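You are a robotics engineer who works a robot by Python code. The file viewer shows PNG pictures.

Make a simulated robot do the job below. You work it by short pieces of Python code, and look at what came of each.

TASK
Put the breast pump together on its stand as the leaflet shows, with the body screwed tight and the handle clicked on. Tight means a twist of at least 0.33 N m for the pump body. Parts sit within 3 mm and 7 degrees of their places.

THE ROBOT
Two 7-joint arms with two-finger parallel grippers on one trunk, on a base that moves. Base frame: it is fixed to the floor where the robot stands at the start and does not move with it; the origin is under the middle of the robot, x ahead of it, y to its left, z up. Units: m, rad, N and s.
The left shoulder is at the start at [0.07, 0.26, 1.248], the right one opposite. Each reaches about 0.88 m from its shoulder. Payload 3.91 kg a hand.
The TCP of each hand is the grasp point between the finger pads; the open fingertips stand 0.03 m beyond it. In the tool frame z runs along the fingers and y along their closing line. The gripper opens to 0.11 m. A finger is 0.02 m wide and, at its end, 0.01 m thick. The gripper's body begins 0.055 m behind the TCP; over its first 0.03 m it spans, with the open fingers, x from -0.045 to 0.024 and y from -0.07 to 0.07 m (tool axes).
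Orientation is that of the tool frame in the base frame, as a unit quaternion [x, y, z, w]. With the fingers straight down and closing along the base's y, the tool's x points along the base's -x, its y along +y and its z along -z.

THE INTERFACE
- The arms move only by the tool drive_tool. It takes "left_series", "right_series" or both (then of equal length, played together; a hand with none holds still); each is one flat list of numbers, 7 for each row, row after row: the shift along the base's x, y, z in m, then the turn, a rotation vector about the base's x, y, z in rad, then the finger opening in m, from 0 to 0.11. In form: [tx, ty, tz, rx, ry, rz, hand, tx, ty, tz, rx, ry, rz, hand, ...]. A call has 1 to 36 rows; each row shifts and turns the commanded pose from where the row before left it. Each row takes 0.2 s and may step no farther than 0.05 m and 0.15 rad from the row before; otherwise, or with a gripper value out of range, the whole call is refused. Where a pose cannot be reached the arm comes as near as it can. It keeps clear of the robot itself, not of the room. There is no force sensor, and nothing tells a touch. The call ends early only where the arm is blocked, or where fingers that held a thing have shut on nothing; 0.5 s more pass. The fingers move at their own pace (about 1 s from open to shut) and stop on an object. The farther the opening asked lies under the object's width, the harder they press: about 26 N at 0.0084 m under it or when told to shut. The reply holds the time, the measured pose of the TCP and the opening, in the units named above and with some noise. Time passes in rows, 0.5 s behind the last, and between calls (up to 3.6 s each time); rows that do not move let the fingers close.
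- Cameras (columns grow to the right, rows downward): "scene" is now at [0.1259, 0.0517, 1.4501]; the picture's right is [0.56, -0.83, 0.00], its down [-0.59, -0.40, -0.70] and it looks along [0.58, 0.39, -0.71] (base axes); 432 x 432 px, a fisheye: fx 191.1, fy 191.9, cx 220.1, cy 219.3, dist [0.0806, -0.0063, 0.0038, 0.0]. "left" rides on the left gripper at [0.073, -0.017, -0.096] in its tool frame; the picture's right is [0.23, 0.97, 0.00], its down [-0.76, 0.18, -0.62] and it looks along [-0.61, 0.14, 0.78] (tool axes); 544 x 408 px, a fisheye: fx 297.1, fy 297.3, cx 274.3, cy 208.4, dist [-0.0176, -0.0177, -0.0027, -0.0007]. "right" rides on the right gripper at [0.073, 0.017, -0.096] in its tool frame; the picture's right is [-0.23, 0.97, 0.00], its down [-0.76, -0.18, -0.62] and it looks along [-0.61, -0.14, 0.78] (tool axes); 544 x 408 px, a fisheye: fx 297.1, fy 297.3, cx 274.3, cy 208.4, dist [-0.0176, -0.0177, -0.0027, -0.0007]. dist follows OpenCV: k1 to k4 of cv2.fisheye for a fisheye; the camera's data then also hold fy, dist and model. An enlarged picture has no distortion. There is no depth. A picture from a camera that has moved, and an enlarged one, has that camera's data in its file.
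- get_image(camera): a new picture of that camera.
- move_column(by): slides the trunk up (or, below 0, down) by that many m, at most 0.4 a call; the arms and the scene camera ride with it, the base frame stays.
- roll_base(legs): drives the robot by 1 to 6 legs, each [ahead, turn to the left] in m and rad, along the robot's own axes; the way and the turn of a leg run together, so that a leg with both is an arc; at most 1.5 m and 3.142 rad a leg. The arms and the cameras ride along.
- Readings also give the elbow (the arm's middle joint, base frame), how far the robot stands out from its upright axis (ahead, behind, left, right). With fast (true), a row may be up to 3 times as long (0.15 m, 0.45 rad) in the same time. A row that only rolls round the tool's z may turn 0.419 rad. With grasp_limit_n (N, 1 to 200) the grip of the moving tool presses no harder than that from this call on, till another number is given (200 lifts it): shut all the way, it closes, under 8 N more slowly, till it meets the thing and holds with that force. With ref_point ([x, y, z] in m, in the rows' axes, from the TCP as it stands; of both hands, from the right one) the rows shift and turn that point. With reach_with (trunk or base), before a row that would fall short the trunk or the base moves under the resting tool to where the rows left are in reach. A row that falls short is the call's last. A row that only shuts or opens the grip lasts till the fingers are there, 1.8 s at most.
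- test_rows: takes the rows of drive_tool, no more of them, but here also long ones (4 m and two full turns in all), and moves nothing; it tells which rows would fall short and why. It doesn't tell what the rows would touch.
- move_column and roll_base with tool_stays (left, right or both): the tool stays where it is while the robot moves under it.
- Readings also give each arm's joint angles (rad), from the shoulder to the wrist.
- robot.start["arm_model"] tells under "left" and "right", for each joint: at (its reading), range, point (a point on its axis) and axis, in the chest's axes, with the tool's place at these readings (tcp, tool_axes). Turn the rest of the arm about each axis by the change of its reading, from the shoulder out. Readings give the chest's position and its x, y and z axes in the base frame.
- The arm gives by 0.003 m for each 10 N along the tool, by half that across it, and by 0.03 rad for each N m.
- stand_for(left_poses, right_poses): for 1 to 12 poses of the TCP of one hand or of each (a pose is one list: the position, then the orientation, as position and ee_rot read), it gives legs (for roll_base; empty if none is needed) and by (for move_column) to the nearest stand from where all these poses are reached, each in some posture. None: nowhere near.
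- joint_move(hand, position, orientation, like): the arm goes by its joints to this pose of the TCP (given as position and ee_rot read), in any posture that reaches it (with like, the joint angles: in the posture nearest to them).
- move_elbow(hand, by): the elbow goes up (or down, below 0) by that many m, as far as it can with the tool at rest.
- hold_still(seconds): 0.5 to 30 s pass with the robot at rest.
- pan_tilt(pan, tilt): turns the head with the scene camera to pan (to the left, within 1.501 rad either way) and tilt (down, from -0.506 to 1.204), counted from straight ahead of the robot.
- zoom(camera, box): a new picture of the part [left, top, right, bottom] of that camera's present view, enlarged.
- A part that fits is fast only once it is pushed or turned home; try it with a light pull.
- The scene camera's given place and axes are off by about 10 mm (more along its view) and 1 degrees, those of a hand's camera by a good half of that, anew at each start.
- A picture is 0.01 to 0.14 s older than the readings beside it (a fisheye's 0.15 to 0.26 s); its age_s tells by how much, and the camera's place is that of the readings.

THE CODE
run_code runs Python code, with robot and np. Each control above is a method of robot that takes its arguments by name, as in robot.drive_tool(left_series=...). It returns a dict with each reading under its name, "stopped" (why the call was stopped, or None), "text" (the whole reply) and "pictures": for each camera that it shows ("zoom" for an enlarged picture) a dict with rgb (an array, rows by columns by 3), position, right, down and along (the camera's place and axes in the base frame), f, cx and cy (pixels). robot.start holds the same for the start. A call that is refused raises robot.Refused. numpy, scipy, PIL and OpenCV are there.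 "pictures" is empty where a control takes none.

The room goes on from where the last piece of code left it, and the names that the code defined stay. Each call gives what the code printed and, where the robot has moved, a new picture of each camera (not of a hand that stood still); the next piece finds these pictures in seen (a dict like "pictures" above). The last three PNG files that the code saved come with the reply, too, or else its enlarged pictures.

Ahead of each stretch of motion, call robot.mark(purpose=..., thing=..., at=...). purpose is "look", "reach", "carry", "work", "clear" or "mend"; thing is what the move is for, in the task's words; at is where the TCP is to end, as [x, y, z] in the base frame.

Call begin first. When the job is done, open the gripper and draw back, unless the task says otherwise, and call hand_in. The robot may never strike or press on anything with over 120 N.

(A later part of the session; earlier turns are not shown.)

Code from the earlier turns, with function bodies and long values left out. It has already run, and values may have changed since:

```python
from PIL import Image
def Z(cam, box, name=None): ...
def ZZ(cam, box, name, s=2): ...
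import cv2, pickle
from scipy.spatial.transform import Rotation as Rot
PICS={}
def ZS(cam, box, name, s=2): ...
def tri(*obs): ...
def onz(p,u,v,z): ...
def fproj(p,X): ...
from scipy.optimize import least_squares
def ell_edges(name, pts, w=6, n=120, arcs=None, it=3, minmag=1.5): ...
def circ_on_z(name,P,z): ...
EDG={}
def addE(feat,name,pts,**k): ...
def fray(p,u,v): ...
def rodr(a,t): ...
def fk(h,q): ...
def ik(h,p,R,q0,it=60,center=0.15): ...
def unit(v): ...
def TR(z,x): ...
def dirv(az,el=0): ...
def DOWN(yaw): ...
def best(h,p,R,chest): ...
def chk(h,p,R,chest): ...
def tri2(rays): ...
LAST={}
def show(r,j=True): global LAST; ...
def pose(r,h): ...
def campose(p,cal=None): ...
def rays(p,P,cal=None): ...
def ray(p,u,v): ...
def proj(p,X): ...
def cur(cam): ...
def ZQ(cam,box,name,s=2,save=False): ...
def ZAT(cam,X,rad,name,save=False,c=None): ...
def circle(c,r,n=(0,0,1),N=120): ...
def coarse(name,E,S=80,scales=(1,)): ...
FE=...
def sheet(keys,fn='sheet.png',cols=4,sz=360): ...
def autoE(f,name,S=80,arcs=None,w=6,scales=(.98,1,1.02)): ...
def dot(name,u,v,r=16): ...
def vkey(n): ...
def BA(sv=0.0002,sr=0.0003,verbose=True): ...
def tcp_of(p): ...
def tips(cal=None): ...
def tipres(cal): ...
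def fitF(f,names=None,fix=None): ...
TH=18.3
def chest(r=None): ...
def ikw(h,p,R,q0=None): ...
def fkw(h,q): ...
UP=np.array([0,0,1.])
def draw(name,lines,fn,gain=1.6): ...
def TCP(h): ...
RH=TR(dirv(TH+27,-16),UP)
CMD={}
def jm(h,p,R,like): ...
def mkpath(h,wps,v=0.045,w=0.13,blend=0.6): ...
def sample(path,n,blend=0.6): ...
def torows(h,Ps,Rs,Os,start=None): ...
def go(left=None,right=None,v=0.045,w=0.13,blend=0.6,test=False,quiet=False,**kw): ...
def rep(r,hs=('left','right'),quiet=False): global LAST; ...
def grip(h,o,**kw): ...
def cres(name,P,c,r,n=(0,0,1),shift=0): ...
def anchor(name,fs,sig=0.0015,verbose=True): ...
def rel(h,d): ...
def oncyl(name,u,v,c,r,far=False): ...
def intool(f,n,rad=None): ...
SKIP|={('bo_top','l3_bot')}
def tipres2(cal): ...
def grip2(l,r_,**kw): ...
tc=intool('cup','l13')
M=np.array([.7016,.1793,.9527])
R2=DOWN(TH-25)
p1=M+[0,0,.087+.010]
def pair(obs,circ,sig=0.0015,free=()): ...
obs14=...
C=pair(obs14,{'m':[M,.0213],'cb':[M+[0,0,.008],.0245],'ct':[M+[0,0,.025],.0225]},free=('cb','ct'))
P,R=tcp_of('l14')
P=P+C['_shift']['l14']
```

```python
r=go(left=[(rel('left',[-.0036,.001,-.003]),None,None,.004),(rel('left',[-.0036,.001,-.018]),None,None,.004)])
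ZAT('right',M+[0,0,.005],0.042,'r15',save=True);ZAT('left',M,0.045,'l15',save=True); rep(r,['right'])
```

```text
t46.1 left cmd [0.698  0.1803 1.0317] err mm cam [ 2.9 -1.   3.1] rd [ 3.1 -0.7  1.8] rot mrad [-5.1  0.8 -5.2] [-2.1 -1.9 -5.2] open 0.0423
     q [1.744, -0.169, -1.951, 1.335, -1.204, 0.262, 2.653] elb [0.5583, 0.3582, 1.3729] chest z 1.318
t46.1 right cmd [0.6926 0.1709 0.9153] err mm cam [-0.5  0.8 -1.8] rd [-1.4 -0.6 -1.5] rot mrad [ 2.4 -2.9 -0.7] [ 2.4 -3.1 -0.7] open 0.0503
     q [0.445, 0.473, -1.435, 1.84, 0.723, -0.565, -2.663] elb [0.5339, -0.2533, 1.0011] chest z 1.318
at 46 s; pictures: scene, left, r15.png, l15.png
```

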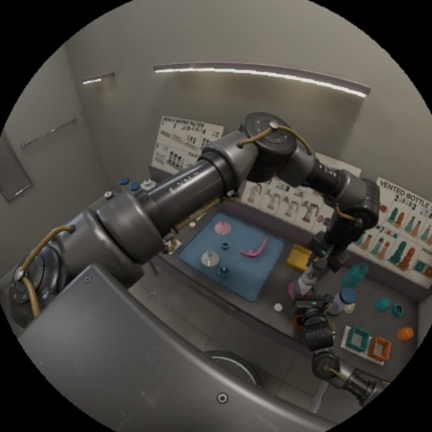

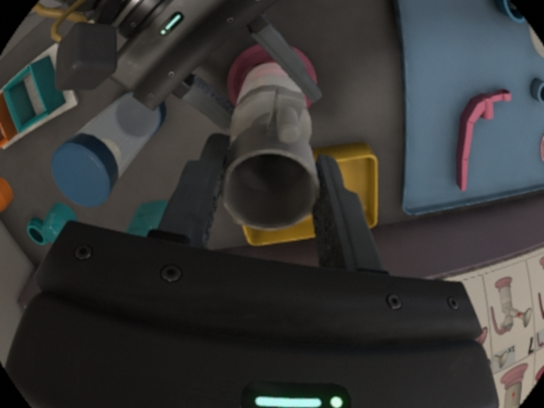

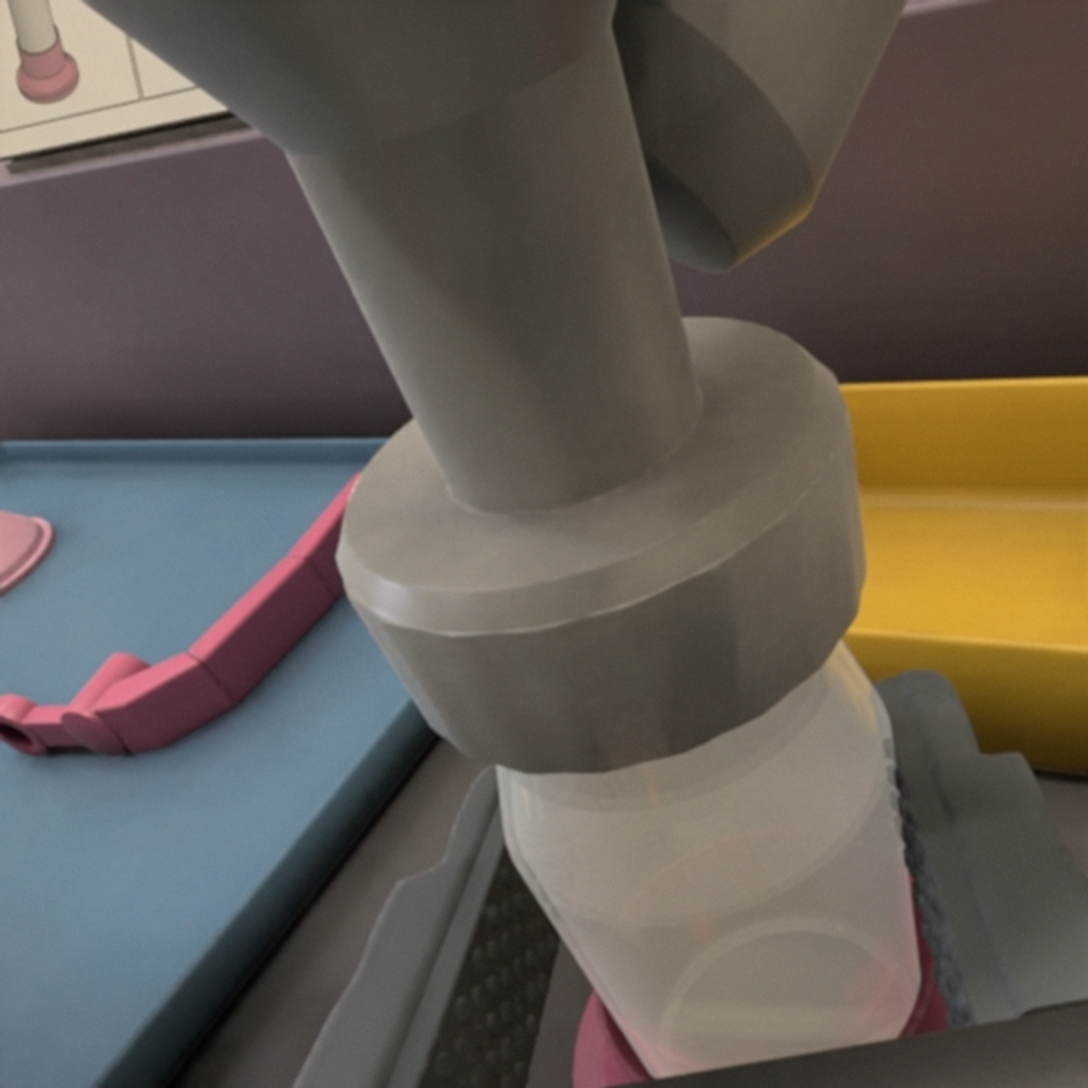

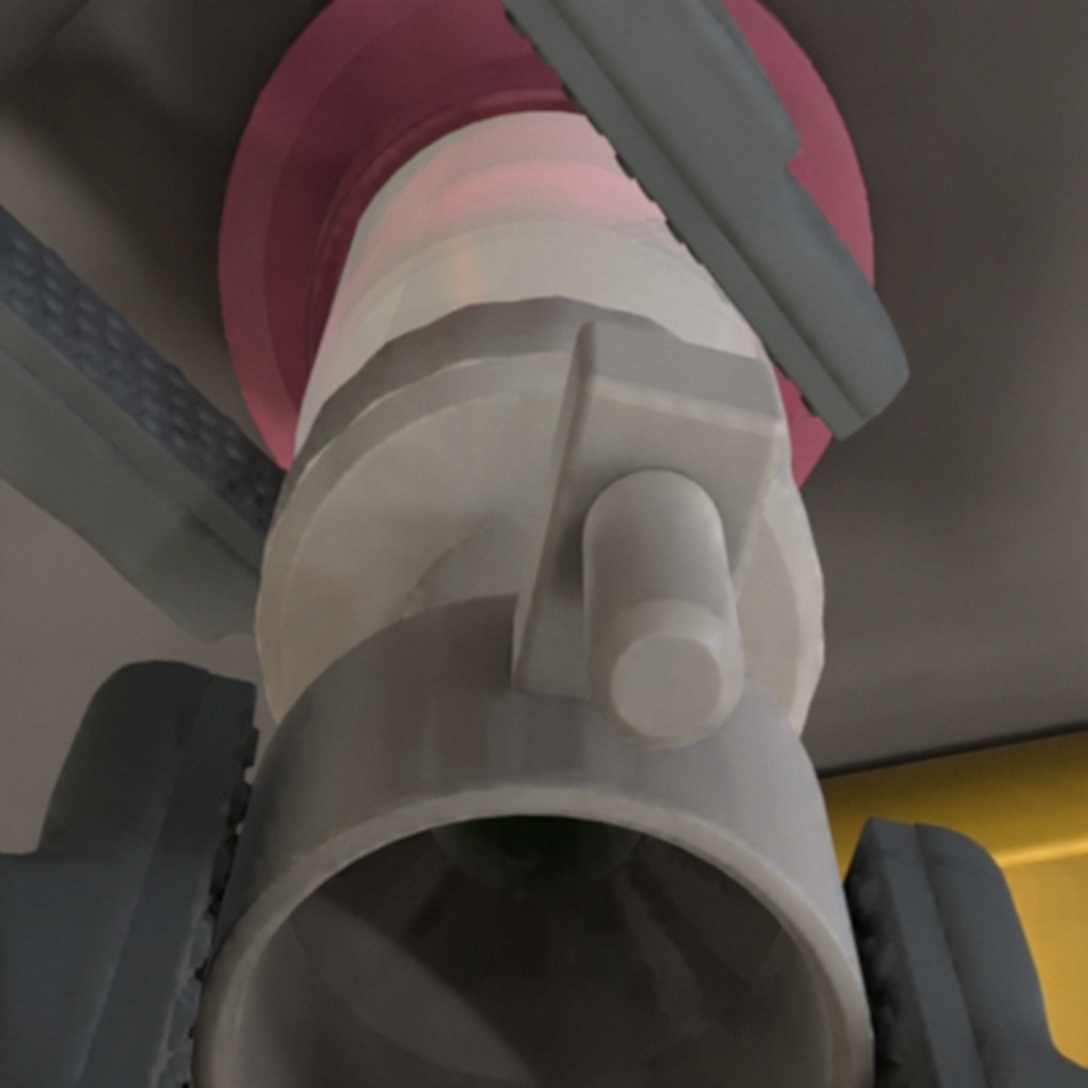

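```python
FE['ct']=np.array([.701,.18,.966,.023]); FE['m2']=np.array([.701,.18,.953,.0213])
EDG[('ct','r14')]=np.array(obs14[('ct','r14')],float); EDG[('m2','r14')]=np.array(obs14[('m','r14')],float)
EDG[('ct','r15')]=np.array([(346,510),(375,458),(412,423),(352,562),(430,590),(530,584),(650,542),(760,475),(820,410),(820,362),(770,326),(710,317)],float)
m0=RH@intool('m2','r14')
for n in ('r14','r15'): print(n,(RH@intool('ct',n)-m0)*1000)
print(LAST['text'])
BGBOX=[330,20,470,160]
ZQ('right',BGBOX,'bg0',save=True); ZQ('right',[150,30,370,250],'col0',save=True);
```

```text
r14 [-66.4511 -94.1813  52.2089]
r15 [-0.8102 -0.8718 13.1331]
time_s: 46.1
left_position: [0.7011, 0.1796, 1.0335]
left_ee_rot: [0.061, 0.998, -0.001, 0.001]
left_opening: 0.0423
left_joint angles: [1.744, -0.169, -1.951, 1.335, -1.204, 0.262, 2.653]
left_elbow: [0.5583, 0.3582, 1.3729]
right_position: [0.6912, 0.1703, 0.9138]
right_ee_rot: [0.736, 0.307, 0.557, -0.232]
right_opening: 0.0503
right_joint angles: [0.445, 0.473, -1.435, 1.84, 0.723, -0.565, -2.663]
right_elbow: [0.5339, -0.2533, 1.0011]
left joints allow a turn about the tool's z of: [5.934, -0.349]
trunk travel left (down, up): [-0.828, 0.112]
robot x, y, heading: [0.1944, 0.0668, 0.319]
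stands out: [0.564, 0.284, 0.326, 0.47]
chest position: [0.1955, 0.0634, 1.318]
chest axes: [[0.9502, 0.3116, 0.0004], [-0.3116, 0.9502, 0.0], [-0.0004, -0.0002, 1.0]]
head pan, tilt: [0.597, 0.796]
at 46 s; pictures: bg0.png, col0.png
```

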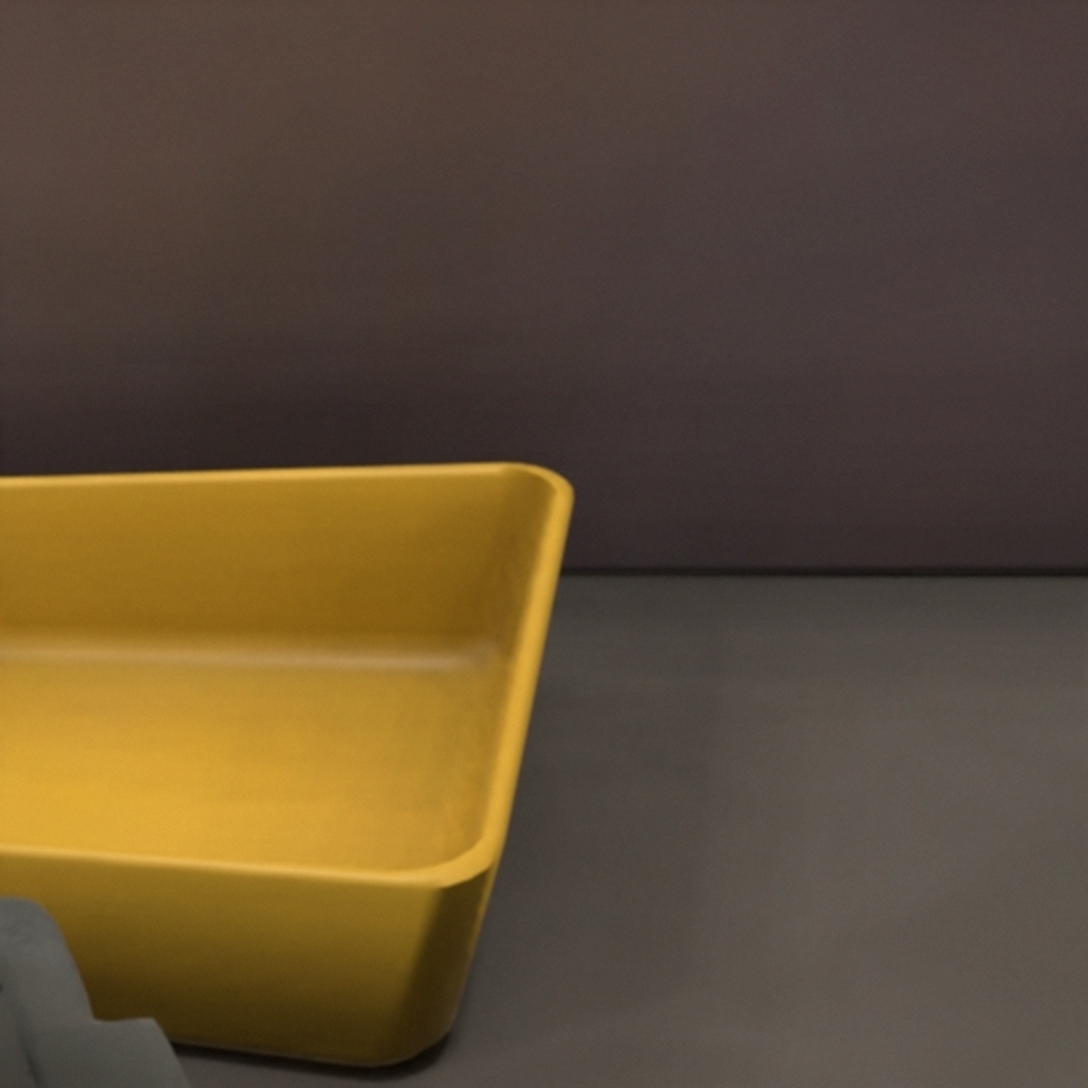

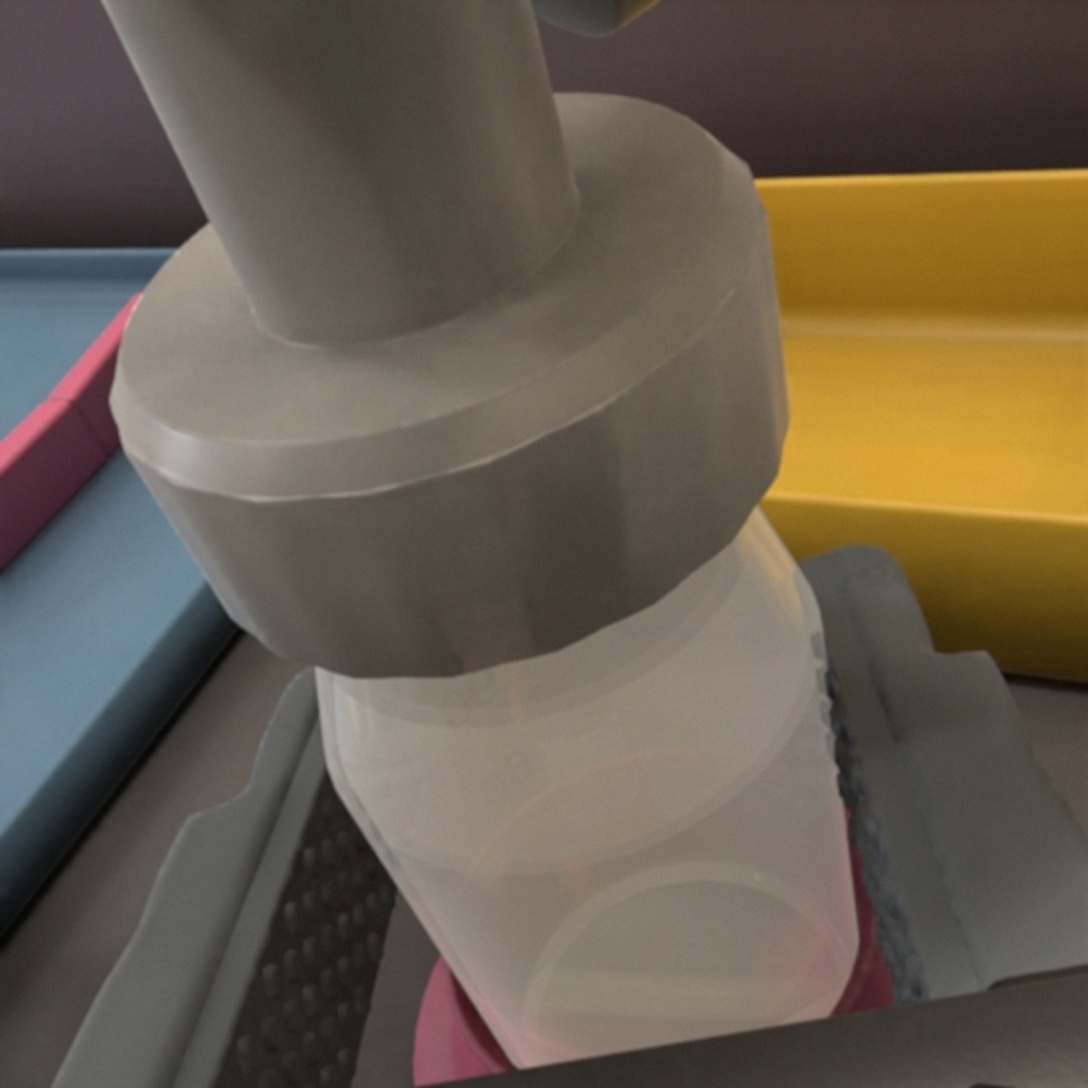

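```python
def roll(h,ang,step=0.27,dz=0,**kw):
    n=int(np.ceil(abs(ang)/step)); z=CMD[h][1][:,2]; rows=[]
    for i in range(n): rows+=[0,0,dz/n]+list(z*ang/n)+[CMD[h][2]]
    r=robot.drive_tool(**{h+'_series':[float(x) for x in rows]},**kw)
    CMD[h][1]=Rot.from_rotvec(z*ang).as_matrix()@CMD[h][1]; CMD[h][0]=CMD[h][0]+[0,0,dz]
    if r['stopped']: print(r['text'])
    rep(r); return r
def shiftpx(a,b,box):
    A=PICS[a]['rgb'].astype(np.float32);B=PICS[b]['rgb'].astype(np.float32)
    def E(X): g=cv2.GaussianBlur(X,(0,0),2); return np.sqrt(np.sqrt((cv2.Sobel(g,cv2.CV_32F,1,0)**2+cv2.Sobel(g,cv2.CV_32F,0,1)**2).sum(-1)))
    A=E(A);B=E(B); T=A[box[1]:box[3],box[0]:box[2]]; m=cv2.matchTemplate(B,T,cv2.TM_CCOEFF_NORMED); j,i=np.unravel_index(m.argmax(),m.shape)
    return np.array([i-box[0],j-box[1]]),round(float(m.max()),2)
PINBOX=[215,75,335,195]; ZQ('left',PINBOX,'pin0')
def status(k):
    ZQ('right',BGBOX,'bg%d'%k); ZQ('right',[150,30,370,250],'col%d'%k); ZQ('left',PINBOX,'pin%d'%k)
    print('bg shift',shiftpx('bg0','bg%d'%k,[350,430,620,920]),PICS['bg0']['f'])
    Image.fromarray(np.clip(np.hstack([cv2.resize(PICS[n%k]['rgb'],(544,544),interpolation=cv2.INTER_AREA) for n in ('col%d','pin%d')])*1.4,0,255).astype(np.uint8)).save('st.png')
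robot.mark(purpose='work',thing='pump body',at=CMD['left'][0].tolist())
r=roll('left',np.pi/2,grasp_limit_n=16)
status(1)
```

```text
t47.8 left cmd [0.698  0.1803 1.0317] err mm cam [2.2 0.2 1. ] rd [1.2 1.2 2. ] rot mrad [-2.5 -4.8  1.5] [-3.2 -5.5  3.7] open 0.0426
     q [1.843, -0.206, -2.124, 1.395, -1.005, 0.36, 1.199] elb [0.546, 0.3469, 1.3994] chest z 1.3178
t47.8 right cmd [0.6926 0.1709 0.9153] err mm cam [-2.2  0.1 -2. ] rd [-2.2 -0.5 -1.8] rot mrad [ 3.3 -8.4 -2.1] [  3.7 -10.4  -1.9] open 0.0503
     q [0.442, 0.471, -1.435, 1.841, 0.731, -0.56, -2.676] elb [0.5342, -0.2517, 1.0048] chest z 1.3178
bg shift (array([-3,  3]), 0.95) 1352.2
at 48 s; pictures: scene, left, st.png
```

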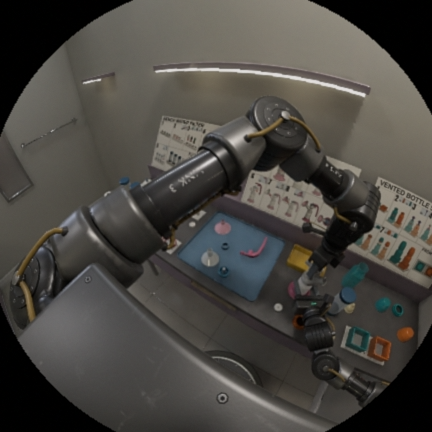

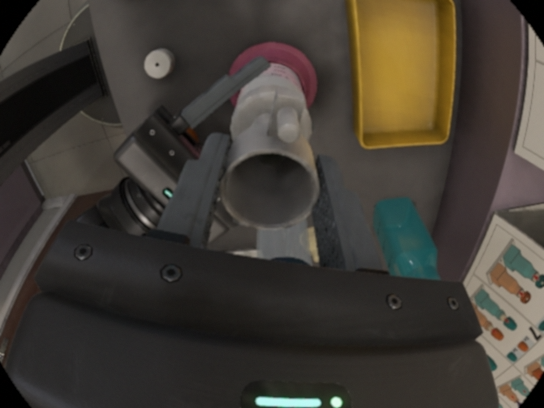

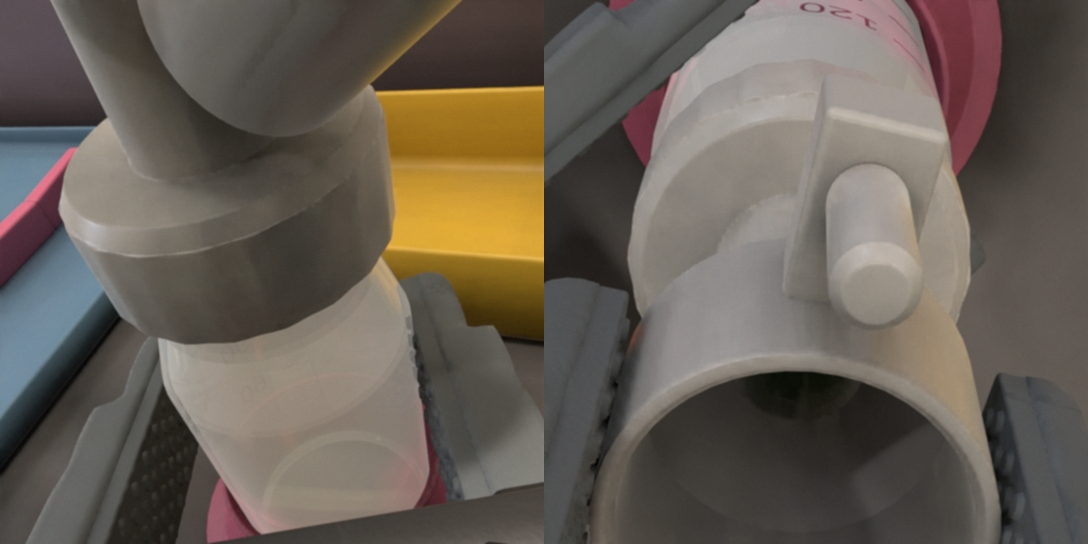

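```python
o,_=campose('col1'); print('right cam to axis',np.linalg.norm(o[:2]-M[:2]),o[2])
def screw(ang,dxy=(0,0),pitch=0.003,off=(-0.0008,0,0),step=0.145,**kw):
    h='left'; n=int(np.ceil(abs(ang)/step)); p0,R0,o=CMD[h]; ax=p0+R0@off; Ps=[];Rs=[]
    for i in range(1,n+1):
        R=Rot.from_rotvec([0,0,-ang*i/n]).as_matrix()@R0; Rs.append(R); Ps.append(ax-R@off+np.r_[np.array(dxy)*min(1,i/3),-pitch*ang/2/np.pi*i/n])
    r=robot.drive_tool(left_series=torows(h,Ps,Rs,[o]*n),**kw); CMD[h]=[Ps[-1],Rs[-1],o]
    if r['stopped']: print(r['text'])
    rep(r); return r
def status(k):
    ZQ('right',BGBOX,'bg%d'%k); ZQ('right',[150,30,370,250],'col%d'%k); ZQ('left',PINBOX,'pin%d'%k)
    print('bg shift',shiftpx('bg0','bg%d'%k,[350,430,620,920]),'collar',shiftpx('col0','col%d'%k,[250,620,560,700]),'pin',shiftpx('pin0','pin%d'%k,[555,470,770,670]))
    Image.fromarray(np.clip(np.hstack([cv2.resize(PICS[n%k]['rgb'],(544,544),interpolation=cv2.INTER_AREA) for n in ('col%d','pin%d')])*1.4,0,255).astype(np.uint8)).save('st.png')
status(1)
r=screw(np.pi/2,dxy=(.0012,.0005))
status(2)
```

```text
right cam to axis 0.09278008616501258 1.0039949077380188
bg shift (array([-3,  3]), 0.95) collar (array([3, 9]), 0.87) pin (array([1, 0]), 0.58)
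t50.3 left cmd [0.6999 0.1799 1.031 ] err mm cam [0.5 0.6 1. ] rd [0.7 0.6 1.1] rot mrad [-1.3 -7.   2.9] [-2.5 -7.9  0.8] open 0.0426
     q [1.85, -0.215, -2.147, 1.393, -0.979, 0.37, -0.361] elb [0.5509, 0.3435, 1.4046] chest z 1.3178
t50.3 right cmd [0.6926 0.1709 0.9153] err mm cam [-2.2  0.1 -2. ] rd [-2.2 -0.5 -1.8] rot mrad [ 3.1 -8.5 -2.4] [ 1.8 -9.9 -3.6] open 0.0503
     q [0.442, 0.471, -1.435, 1.838, 0.731, -0.559, -2.674] elb [0.5342, -0.2517, 1.0048] chest z 1.3178
bg shift (array([-3,  1]), 0.97) collar (array([15, 19]), 0.81) pin (array([0, 0]), 0.48)
at 50 s; pictures: scene, left, st.png
```

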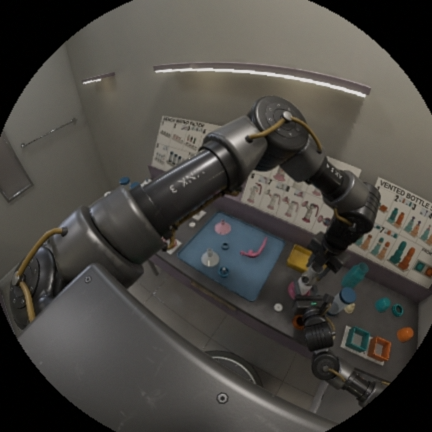

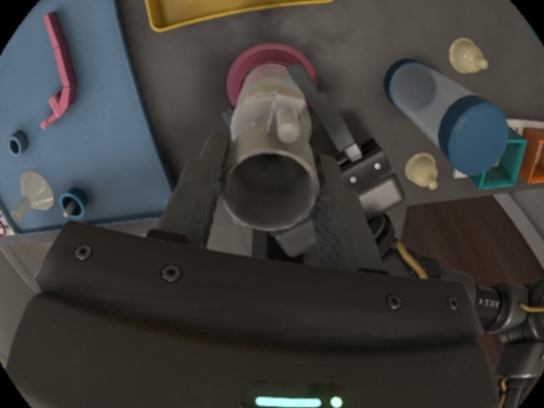

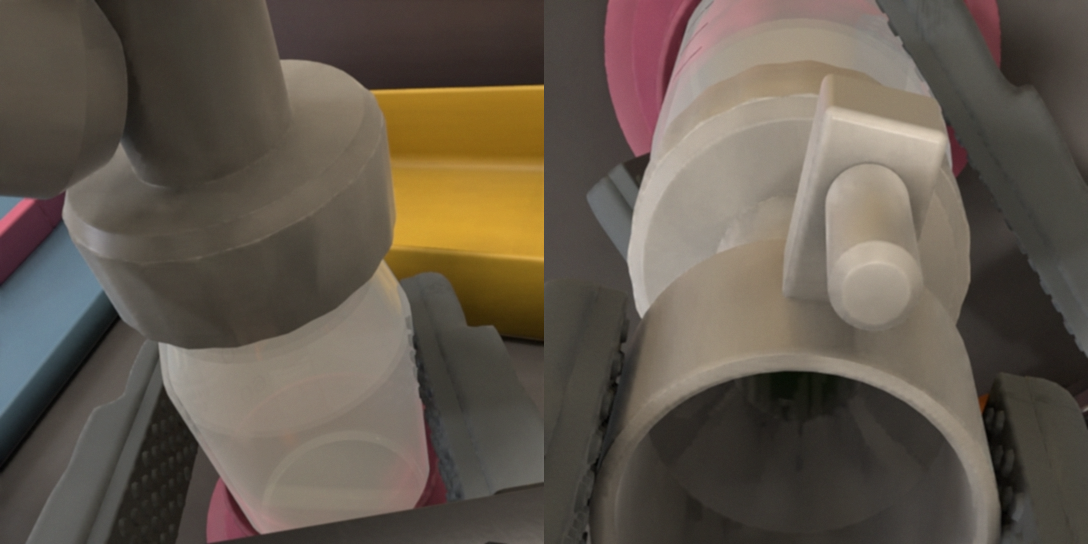

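```python
r=screw(1.3,dxy=(.0005,0))
status(3)
```

```text
t52.5 left cmd [0.6997 0.1792 1.0303] err mm cam [0.8 2.2 1.1] rd [-0.2  0.8  1.4] rot mrad [-5.  -3.7  5.1] [-5.4 -3.3  7.5] open 0.0426
     q [1.848, -0.213, -2.143, 1.391, -0.981, 0.372, -1.66] elb [0.5506, 0.3418, 1.4016] chest z 1.3176
t52.5 right cmd [0.6926 0.1709 0.9153] err mm cam [-1.3  0.2 -1.8] rd [-2.  -0.3 -1.7] rot mrad [-0.6 -6.8 -4.5] [-1.4 -6.4 -4.4] open 0.0503
     q [0.443, 0.471, -1.435, 1.841, 0.728, -0.565, -2.672] elb [0.5342, -0.2517, 1.0048] chest z 1.3176
bg shift (array([-3,  1]), 0.97) collar (array([17, 27]), 0.82) pin (array([0, 0]), 0.44)
at 53 s; pictures: scene, left, st.png
```

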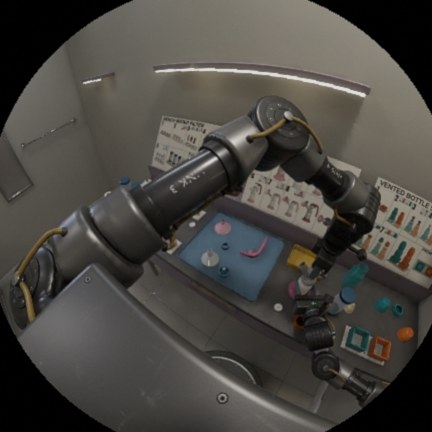

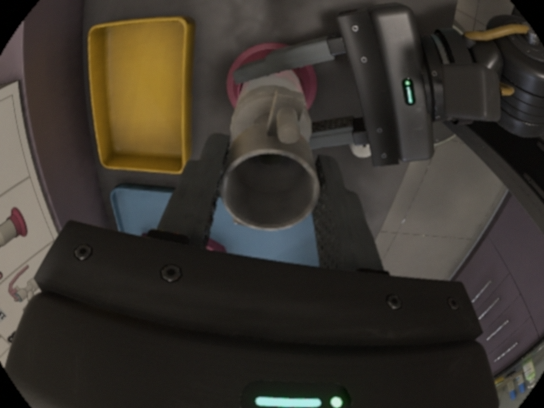

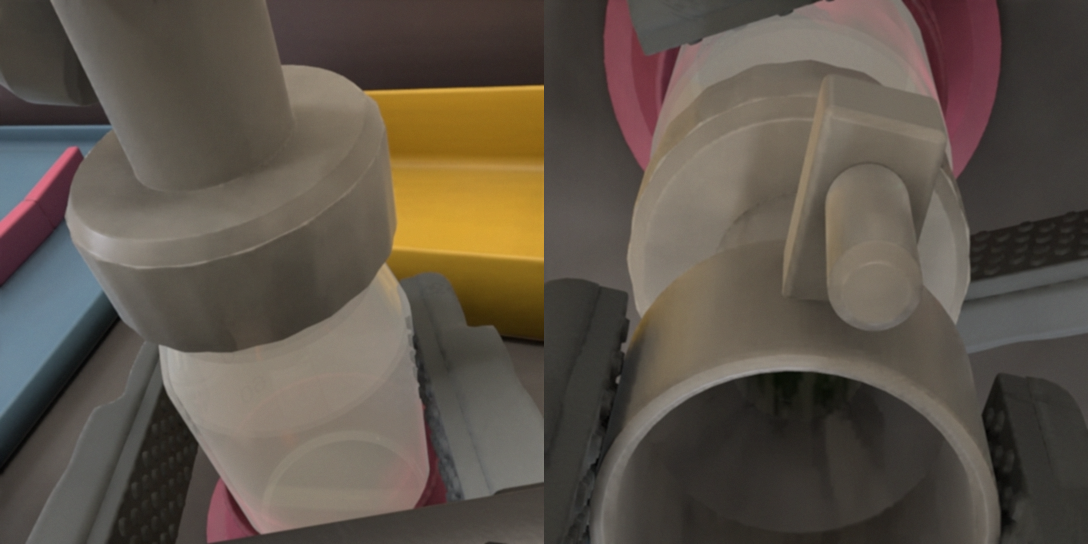

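```python
r=screw(1.15)
status(4)
```

```text
t54.5 left cmd [0.6989 0.1796 1.0298] err mm cam [0.8 1.  0.8] rd [ 1.  -0.1  1.4] rot mrad [-1.4 -1.8  2.6] [-1.4 -2.5  1.2] open 0.0426
     q [1.902, -0.248, -2.25, 1.412, -0.852, 0.428, -2.744] elb [0.5473, 0.3298, 1.4185] chest z 1.3175
t54.5 right cmd [0.6926 0.1709 0.9153] err mm cam [ 0.5 -0.2 -1.1] rd [-1.7 -0.4 -1.7] rot mrad [-0.2 -2.8 -2.8] [ 1.6 -2.1 -3.9] open 0.0503
     q [0.445, 0.471, -1.433, 1.84, 0.724, -0.569, -2.665] elb [0.5331, -0.2533, 1.0036] chest z 1.3175
bg shift (array([-2, -3]), 0.98) collar (array([20, 33]), 0.75) pin (array([0, 0]), 0.66)
at 55 s; pictures: scene, left, st.png
```

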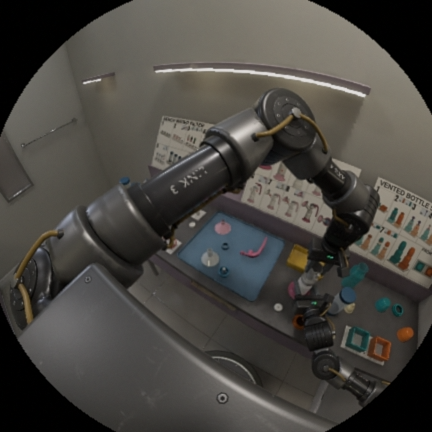

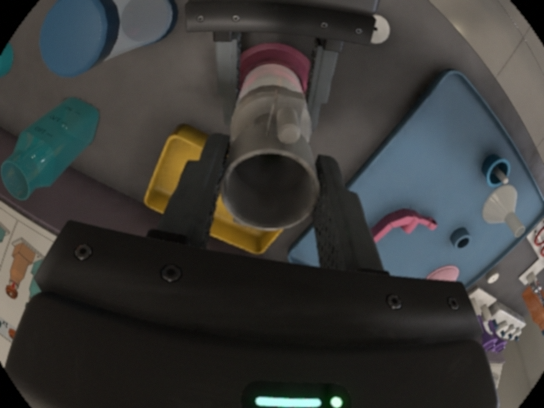

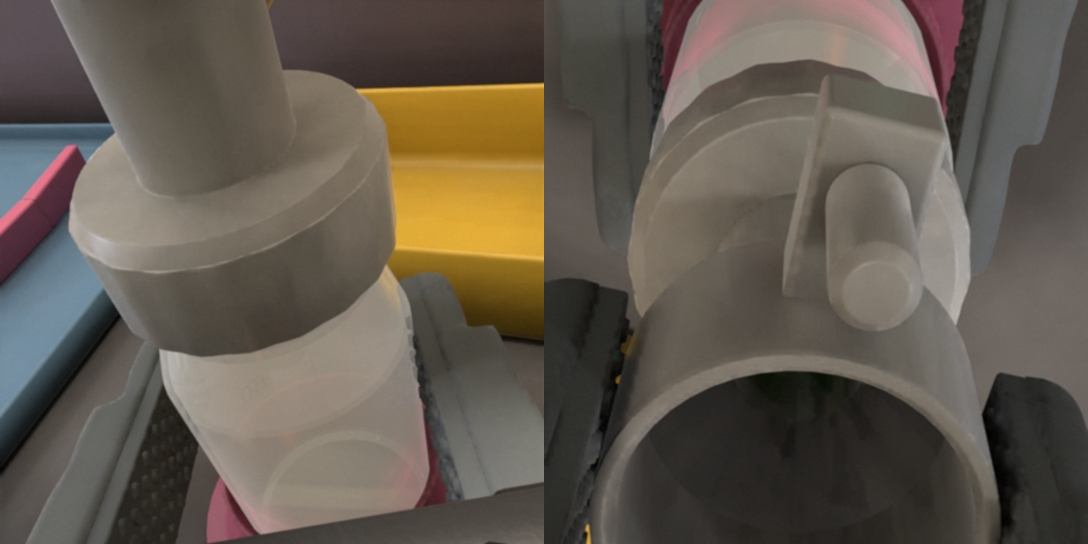

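```python
r=go(left=[(rel('left',[0,0,.003]),None,None,.004)],right=[(None,None,0.060)],blend=0.3,quiet=True)
status(5)
r=roll('left',-1.2,step=.3)
ZQ('left',PINBOX,'tmp')
Image.fromarray(np.clip(np.hstack([cv2.resize(PICS[n]['rgb'],(544,544),interpolation=cv2.INTER_AREA) for n in ('pin5','tmp')])*1.4,0,255).astype(np.uint8)).save('a.png')
status(6)
Image.fromarray(np.clip(np.hstack([PICS[n]['rgb'][500:,250:900] for n in ('col5','col6')])*3.5-330,0,255).astype(np.uint8)).save('b.png')
```

```text
t55.4 left cmd [0.6989 0.1796 1.0328] err mm cam [ 2.   1.6 -2.2] rd [ 0.8  0.7 -2. ] rot mrad [ 0.7 -0.8 -0.6] [ 0.6 -1.9  1.2] open 0.0426
t55.4 right cmd [0.6926 0.1709 0.9153] err mm cam [ 0.6 -0.1 -1.1] rd [-0.4 -0.3 -0.8] rot mrad [-0.9 -1.9 -2.7] [ 1.6 -2.1 -3.9] open 0.0604
bg shift (array([-3, -4]), 0.98) collar (array([16, 28]), 0.76) pin (array([-1,  3]), 0.68)
t56.6 left cmd [0.6989 0.1796 1.0328] err mm cam [ 1.6  1.7 -2.7] rd [ 1.2  1.  -2. ] rot mrad [4.2 2.5 0.8] [2.8 0.3 1.5] open 0.0426
     q [1.785, -0.192, -2.035, 1.353, -1.121, 0.311, -1.688] elb [0.5572, 0.3539, 1.383] chest z 1.3182
t56.6 right cmd [0.6926 0.1709 0.9153] err mm cam [ 0.9  0.  -1.2] rd [-0.1 -0.1 -1. ] rot mrad [-1.3 -1.9 -2.9] [-0.9 -0.2 -5.1] open 0.0604
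     q [0.443, 0.473, -1.433, 1.843, 0.726, -0.571, -2.667] elb [0.5331, -0.2533, 1.0036] chest z 1.3182
bg shift (array([-3, -4]), 0.98) collar (array([-8, 29]), 0.78) pin (array([-1,  3]), 0.47)
at 57 s; pictures: scene, right, left, a.png, st.png, b.png
```

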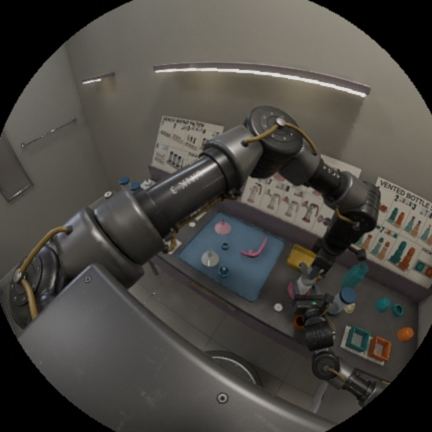

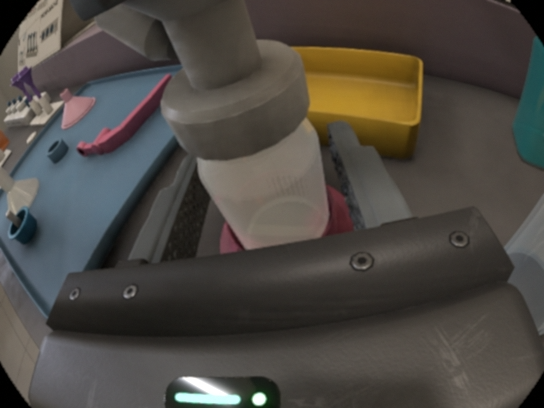

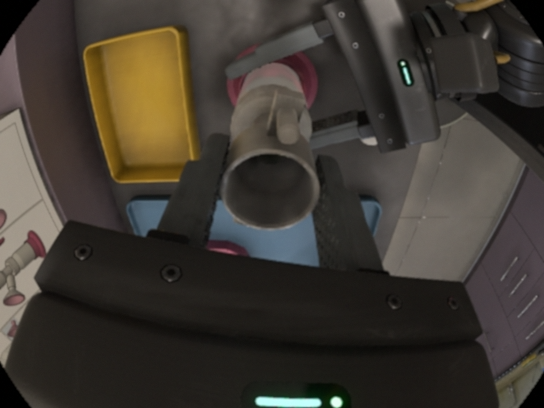

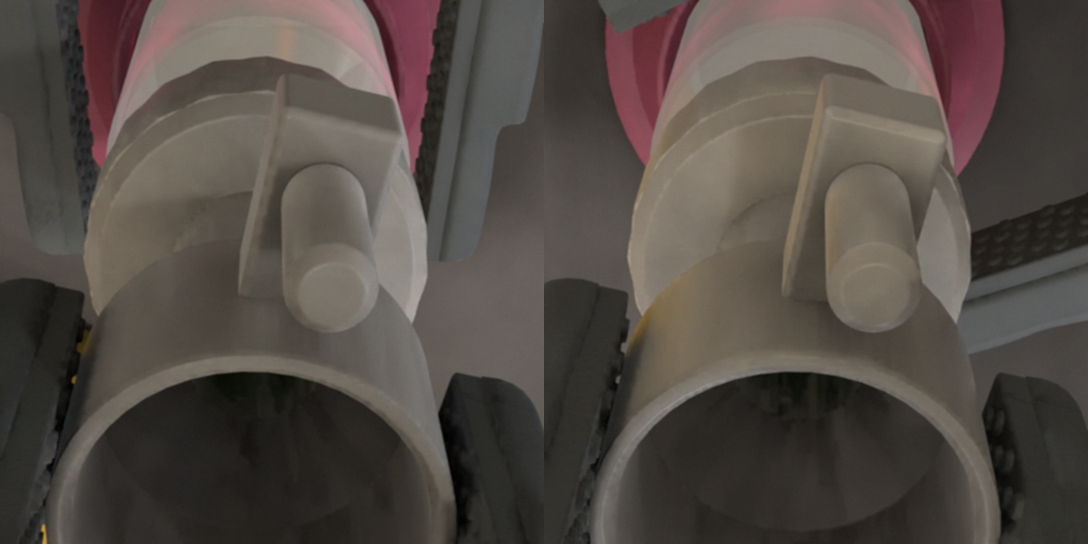

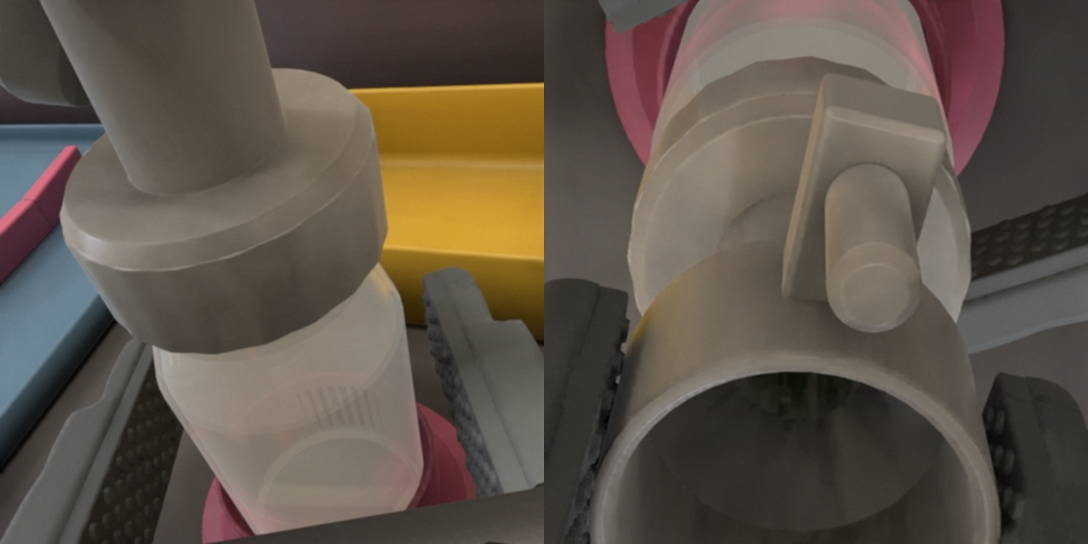

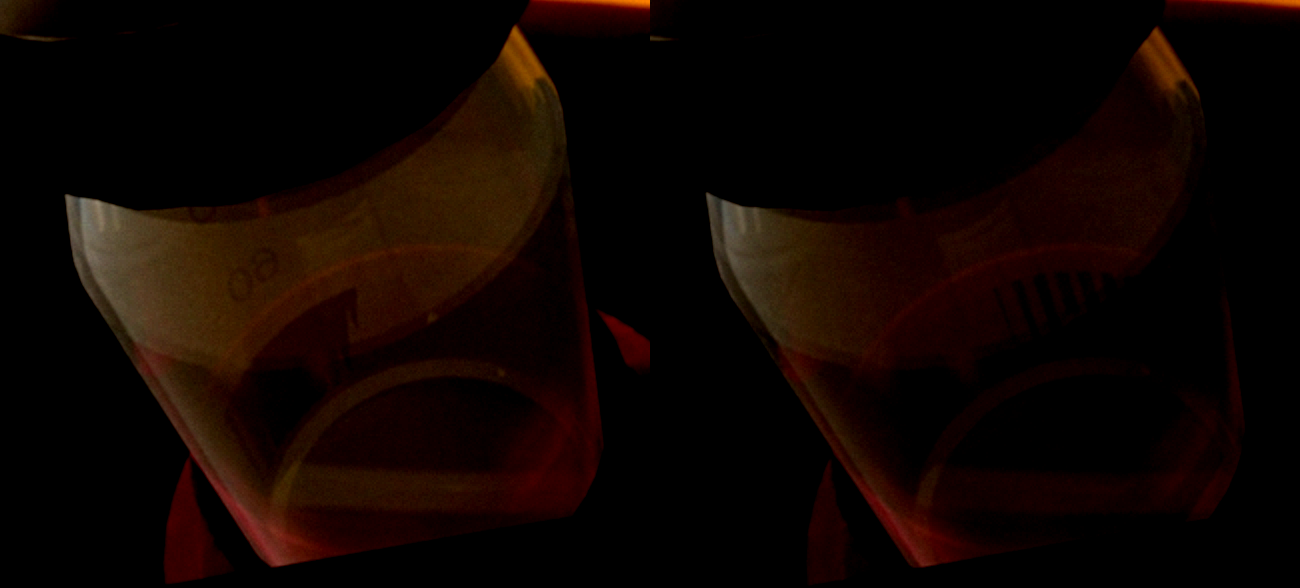

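```python
r=roll('left',-4.2,step=.35)
status(7)
```

```text
t59.6 left cmd [0.6989 0.1796 1.0328] err mm cam [ 0.7 -0.2 -0.7] rd [ 0.6  0.2 -1.9] rot mrad [-1.  -1.7 -2.9] [-0.3 -2.  -2.7] open 0.0426
     q [1.71, -0.162, -1.894, 1.321, -1.267, 0.215, 2.438] elb [0.5541, 0.3616, 1.3582] chest z 1.3159
t59.6 right cmd [0.6926 0.1709 0.9153] err mm cam [-0.2  0.1 -1.9] rd [-0.  -0.3 -0.4] rot mrad [-0.1 -0.8 -3.8] [ 1.6 -2.1 -3.9] open 0.0604
     q [0.445, 0.473, -1.433, 1.85, 0.726, -0.576, -2.67] elb [0.5343, -0.2523, 1.0038] chest z 1.3159
bg shift (array([-4, -2]), 0.98) collar (array([17, 39]), 0.77) pin (array([-2,  2]), 0.8)
at 60 s; pictures: scene, left, st.png
```

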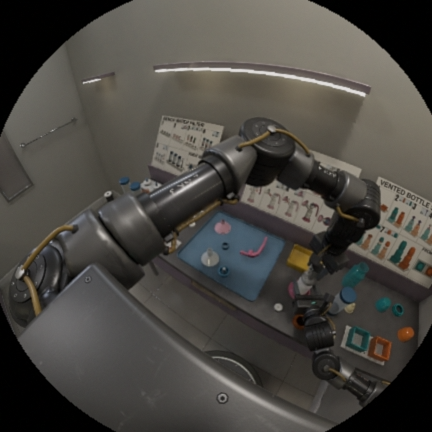

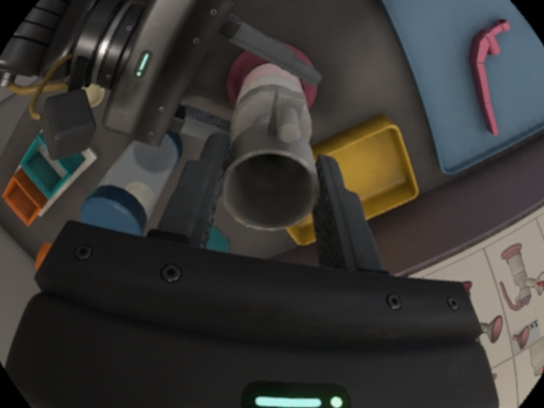

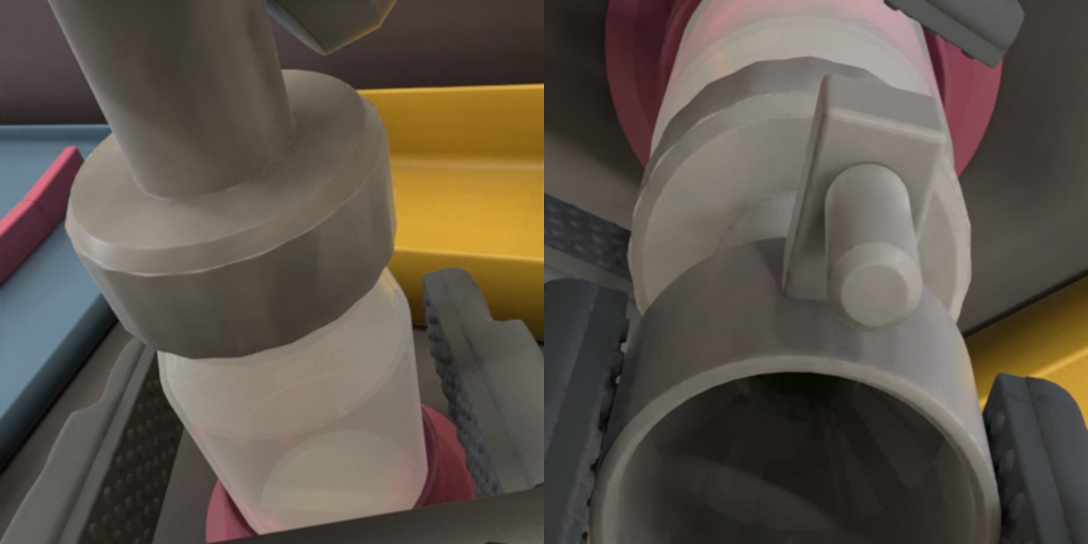

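```python
grip('right',0.0)
k=8; tot=0
for i in range(4):
    r=screw(0.85,pitch=.004); tot+=.85
    status(k); sh,_=shiftpx('pin0','pin%d'%k,[555,470,770,670]); k+=1
    ez=Rot.from_matrix(TCP('left')[1]@CMD['left'][1].T).as_rotvec()[2]
    if abs(sh[0])>8 or ez>0.009: break
print(tot,k)
```

```text
t60.8 right cmd [0.6926 0.1709 0.9153] err mm cam [-0.2  0.1 -2.1] rd [-0.  -0.3 -0.6] rot mrad [-0.1 -1.2 -3.9] [ 1.6 -2.1 -3.9] open 0.0507
t62.4 left cmd [0.6994 0.1801 1.0322] err mm cam [ 0.8 -0.1 -2. ] rd [ 0.5  0.1 -1.9] rot mrad [-0.3  0.1 -4.2] [ 2.8  0.6 -3.6] open 0.0426
     q [1.775, -0.187, -2.025, 1.351, -1.129, 0.298, 1.649] elb [0.5545, 0.3514, 1.3793] chest z 1.3193
t62.4 right cmd [0.6926 0.1709 0.9153] err mm cam [-0.3 -0.1 -2.1] rd [-0.  -0.5 -0.6] rot mrad [-0.2 -0.9 -4.2] [ 0.1 -2.8 -5. ] open 0.0507
     q [0.443, 0.471, -1.433, 1.84, 0.724, -0.569, -2.665] elb [0.5354, -0.2532, 1.0041] chest z 1.3193
bg shift (array([-5, -3]), 0.97) collar (array([22, 43]), 0.77) pin (array([-1,  0]), 0.64)
t63.9 left cmd [0.7    0.1801 1.0317] err mm cam [ 0.5  0.3 -2.2] rd [ 0.1  1.1 -0.3] rot mrad [-2.2 -1.2 -1.8] [-1.7 -1.1 -1.4] open 0.0426
     q [1.84, -0.213, -2.138, 1.384, -0.995, 0.367, 0.873] elb [0.5483, 0.3421, 1.3978] chest z 1.3188
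t63.9 right cmd [0.6926 0.1709 0.9153] err mm cam [-0.6  0.2 -2.1] rd [-0.3 -0.2 -0.6] rot mrad [-1.  -1.4 -3.9] [-1.6 -1.8 -3. ] open 0.0507
     q [0.443, 0.471, -1.433, 1.843, 0.726, -0.571, -2.67] elb [0.5355, -0.2503, 1.0002] chest z 1.3188
bg shift (array([-8,  3]), 0.97) collar (array([28, 48]), 0.77) pin (array([-1,  0]), 0.57)
t65.4 left cmd [0.7005 0.1796 1.0312] err mm cam [ 0.6  0.2 -0.7] rd [ 1.4  0.1 -1.5] rot mrad [-2.3  2.6 -0.5] [-2.3  1.7 -0.1] open 0.0426
     q [1.843, -0.218, -2.149, 1.375, -0.984, 0.38, 0.026] elb [0.5528, 0.3389, 1.4009] chest z 1.3173
t65.4 right cmd [0.6926 0.1709 0.9153] err mm cam [ 0.9  0.7 -1.3] rd [ 0.1 -0.8 -0.7] rot mrad [-2.2 -1.5 -4.8] [-2.4 -0.8 -6.2] open 0.0507
     q [0.445, 0.473, -1.433, 1.847, 0.724, -0.576, -2.67] elb [0.5355, -0.2503, 1.0002] chest z 1.3173
bg shift (array([-10,   1]), 0.99) collar (array([33, 52]), 0.67) pin (array([0, 1]), 0.44)
t66.9 left cmd [0.7004 0.1789 1.0306] err mm cam [ 0.4 -0.  -2.6] rd [ 1.4  0.  -1.5] rot mrad [ 0.4 -1.7 -2.4] [ 1.4 -2.5 -0.7] open 0.0426
     q [1.843, -0.218, -2.142, 1.382, -0.991, 0.37, -0.822] elb [0.5505, 0.3391, 1.3981] chest z 1.3169
t66.9 right cmd [0.6926 0.1709 0.9153] err mm cam [ 0.1  0.5 -1.7] rd [-0.2 -0.9 -0.4] rot mrad [-0.8 -3.8 -4.2] [-0.7 -4.9 -6.5] open 0.0507
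     q [0.445, 0.473, -1.433, 1.848, 0.73, -0.572, -2.676] elb [0.5319, -0.2531, 1.0033] chest z 1.3169
bg shift (array([-10,   4]), 0.96) collar (array([32, 57]), 0.68) pin (array([0, 1]), 0.48)
3.4 12
at 67 s; pictures: scene, right, left, st.png
```

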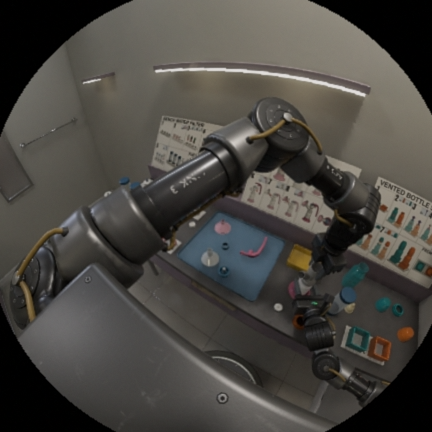

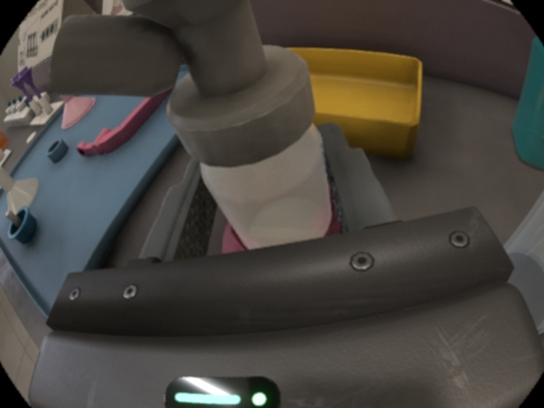

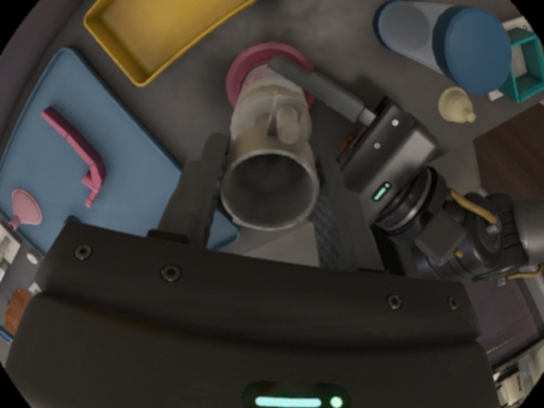

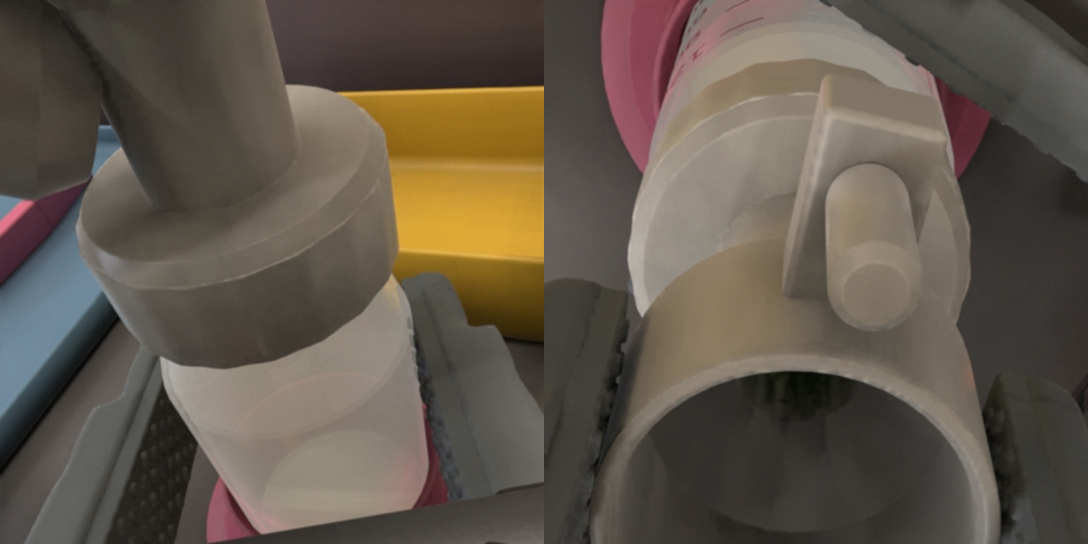

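```python
for i in range(2):
    r=screw(0.9,pitch=.004); tot+=.9
    status(k); sh,_=shiftpx('pin0','pin%d'%k,[555,470,770,670]); k+=1
    ez=Rot.from_matrix(TCP('left')[1]@CMD['left'][1].T).as_rotvec()[2]
    if abs(sh[0])>8 or ez>0.006: break
print(tot,k)
```

```text
t68.7 left cmd [0.6998 0.1785 1.03  ] err mm cam [ 1.3  0.2 -2.4] rd [ 0.6  0.1 -2.1] rot mrad [ 0.5 -1.9 -0.9] [ 0.1 -2.8 -0.6] open 0.0426
     q [1.833, -0.218, -2.131, 1.379, -1.005, 0.36, -1.728] elb [0.5506, 0.3422, 1.3965] chest z 1.3178
t68.7 right cmd [0.6926 0.1709 0.9153] err mm cam [ 0.1  0.5 -2.1] rd [-0.2 -0.9 -0.7] rot mrad [-0.8 -2.5 -4.3] [ 1.2 -5.4 -4.8] open 0.0507
     q [0.443, 0.473, -1.433, 1.845, 0.728, -0.571, -2.672] elb [0.5343, -0.2477, 1.0025] chest z 1.3178
bg shift (array([-10,   2]), 0.98) collar (array([35, 62]), 0.73) pin (array([0, 0]), 0.43)
t70.5 left cmd [0.6991 0.1788 1.0295] err mm cam [ 1.8  0.4 -2.2] rd [ 1.1  0.  -2.9] rot mrad [ 0.1 -3.4 -1.4] [ 1.5 -3.7 -1.4] open 0.0426
     q [1.866, -0.234, -2.194, 1.398, -0.925, 0.391, -2.585] elb [0.5497, 0.3352, 1.4056] chest z 1.3183
t70.5 right cmd [0.6926 0.1709 0.9153] err mm cam [-0.3  0.4 -2.1] rd [-0.8 -0.5 -0.8] rot mrad [-0.9 -1.8 -4.3] [ 1.2 -5.4 -4.8] open 0.0507
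     q [0.443, 0.473, -1.433, 1.843, 0.728, -0.572, -2.67] elb [0.5343, -0.2477, 1.0025] chest z 1.3183
bg shift (array([-8,  0]), 0.98) collar (array([39, 67]), 0.78) pin (array([-1,  0]), 0.58)
5.2 14
at 70 s; pictures: scene, left, st.png
```

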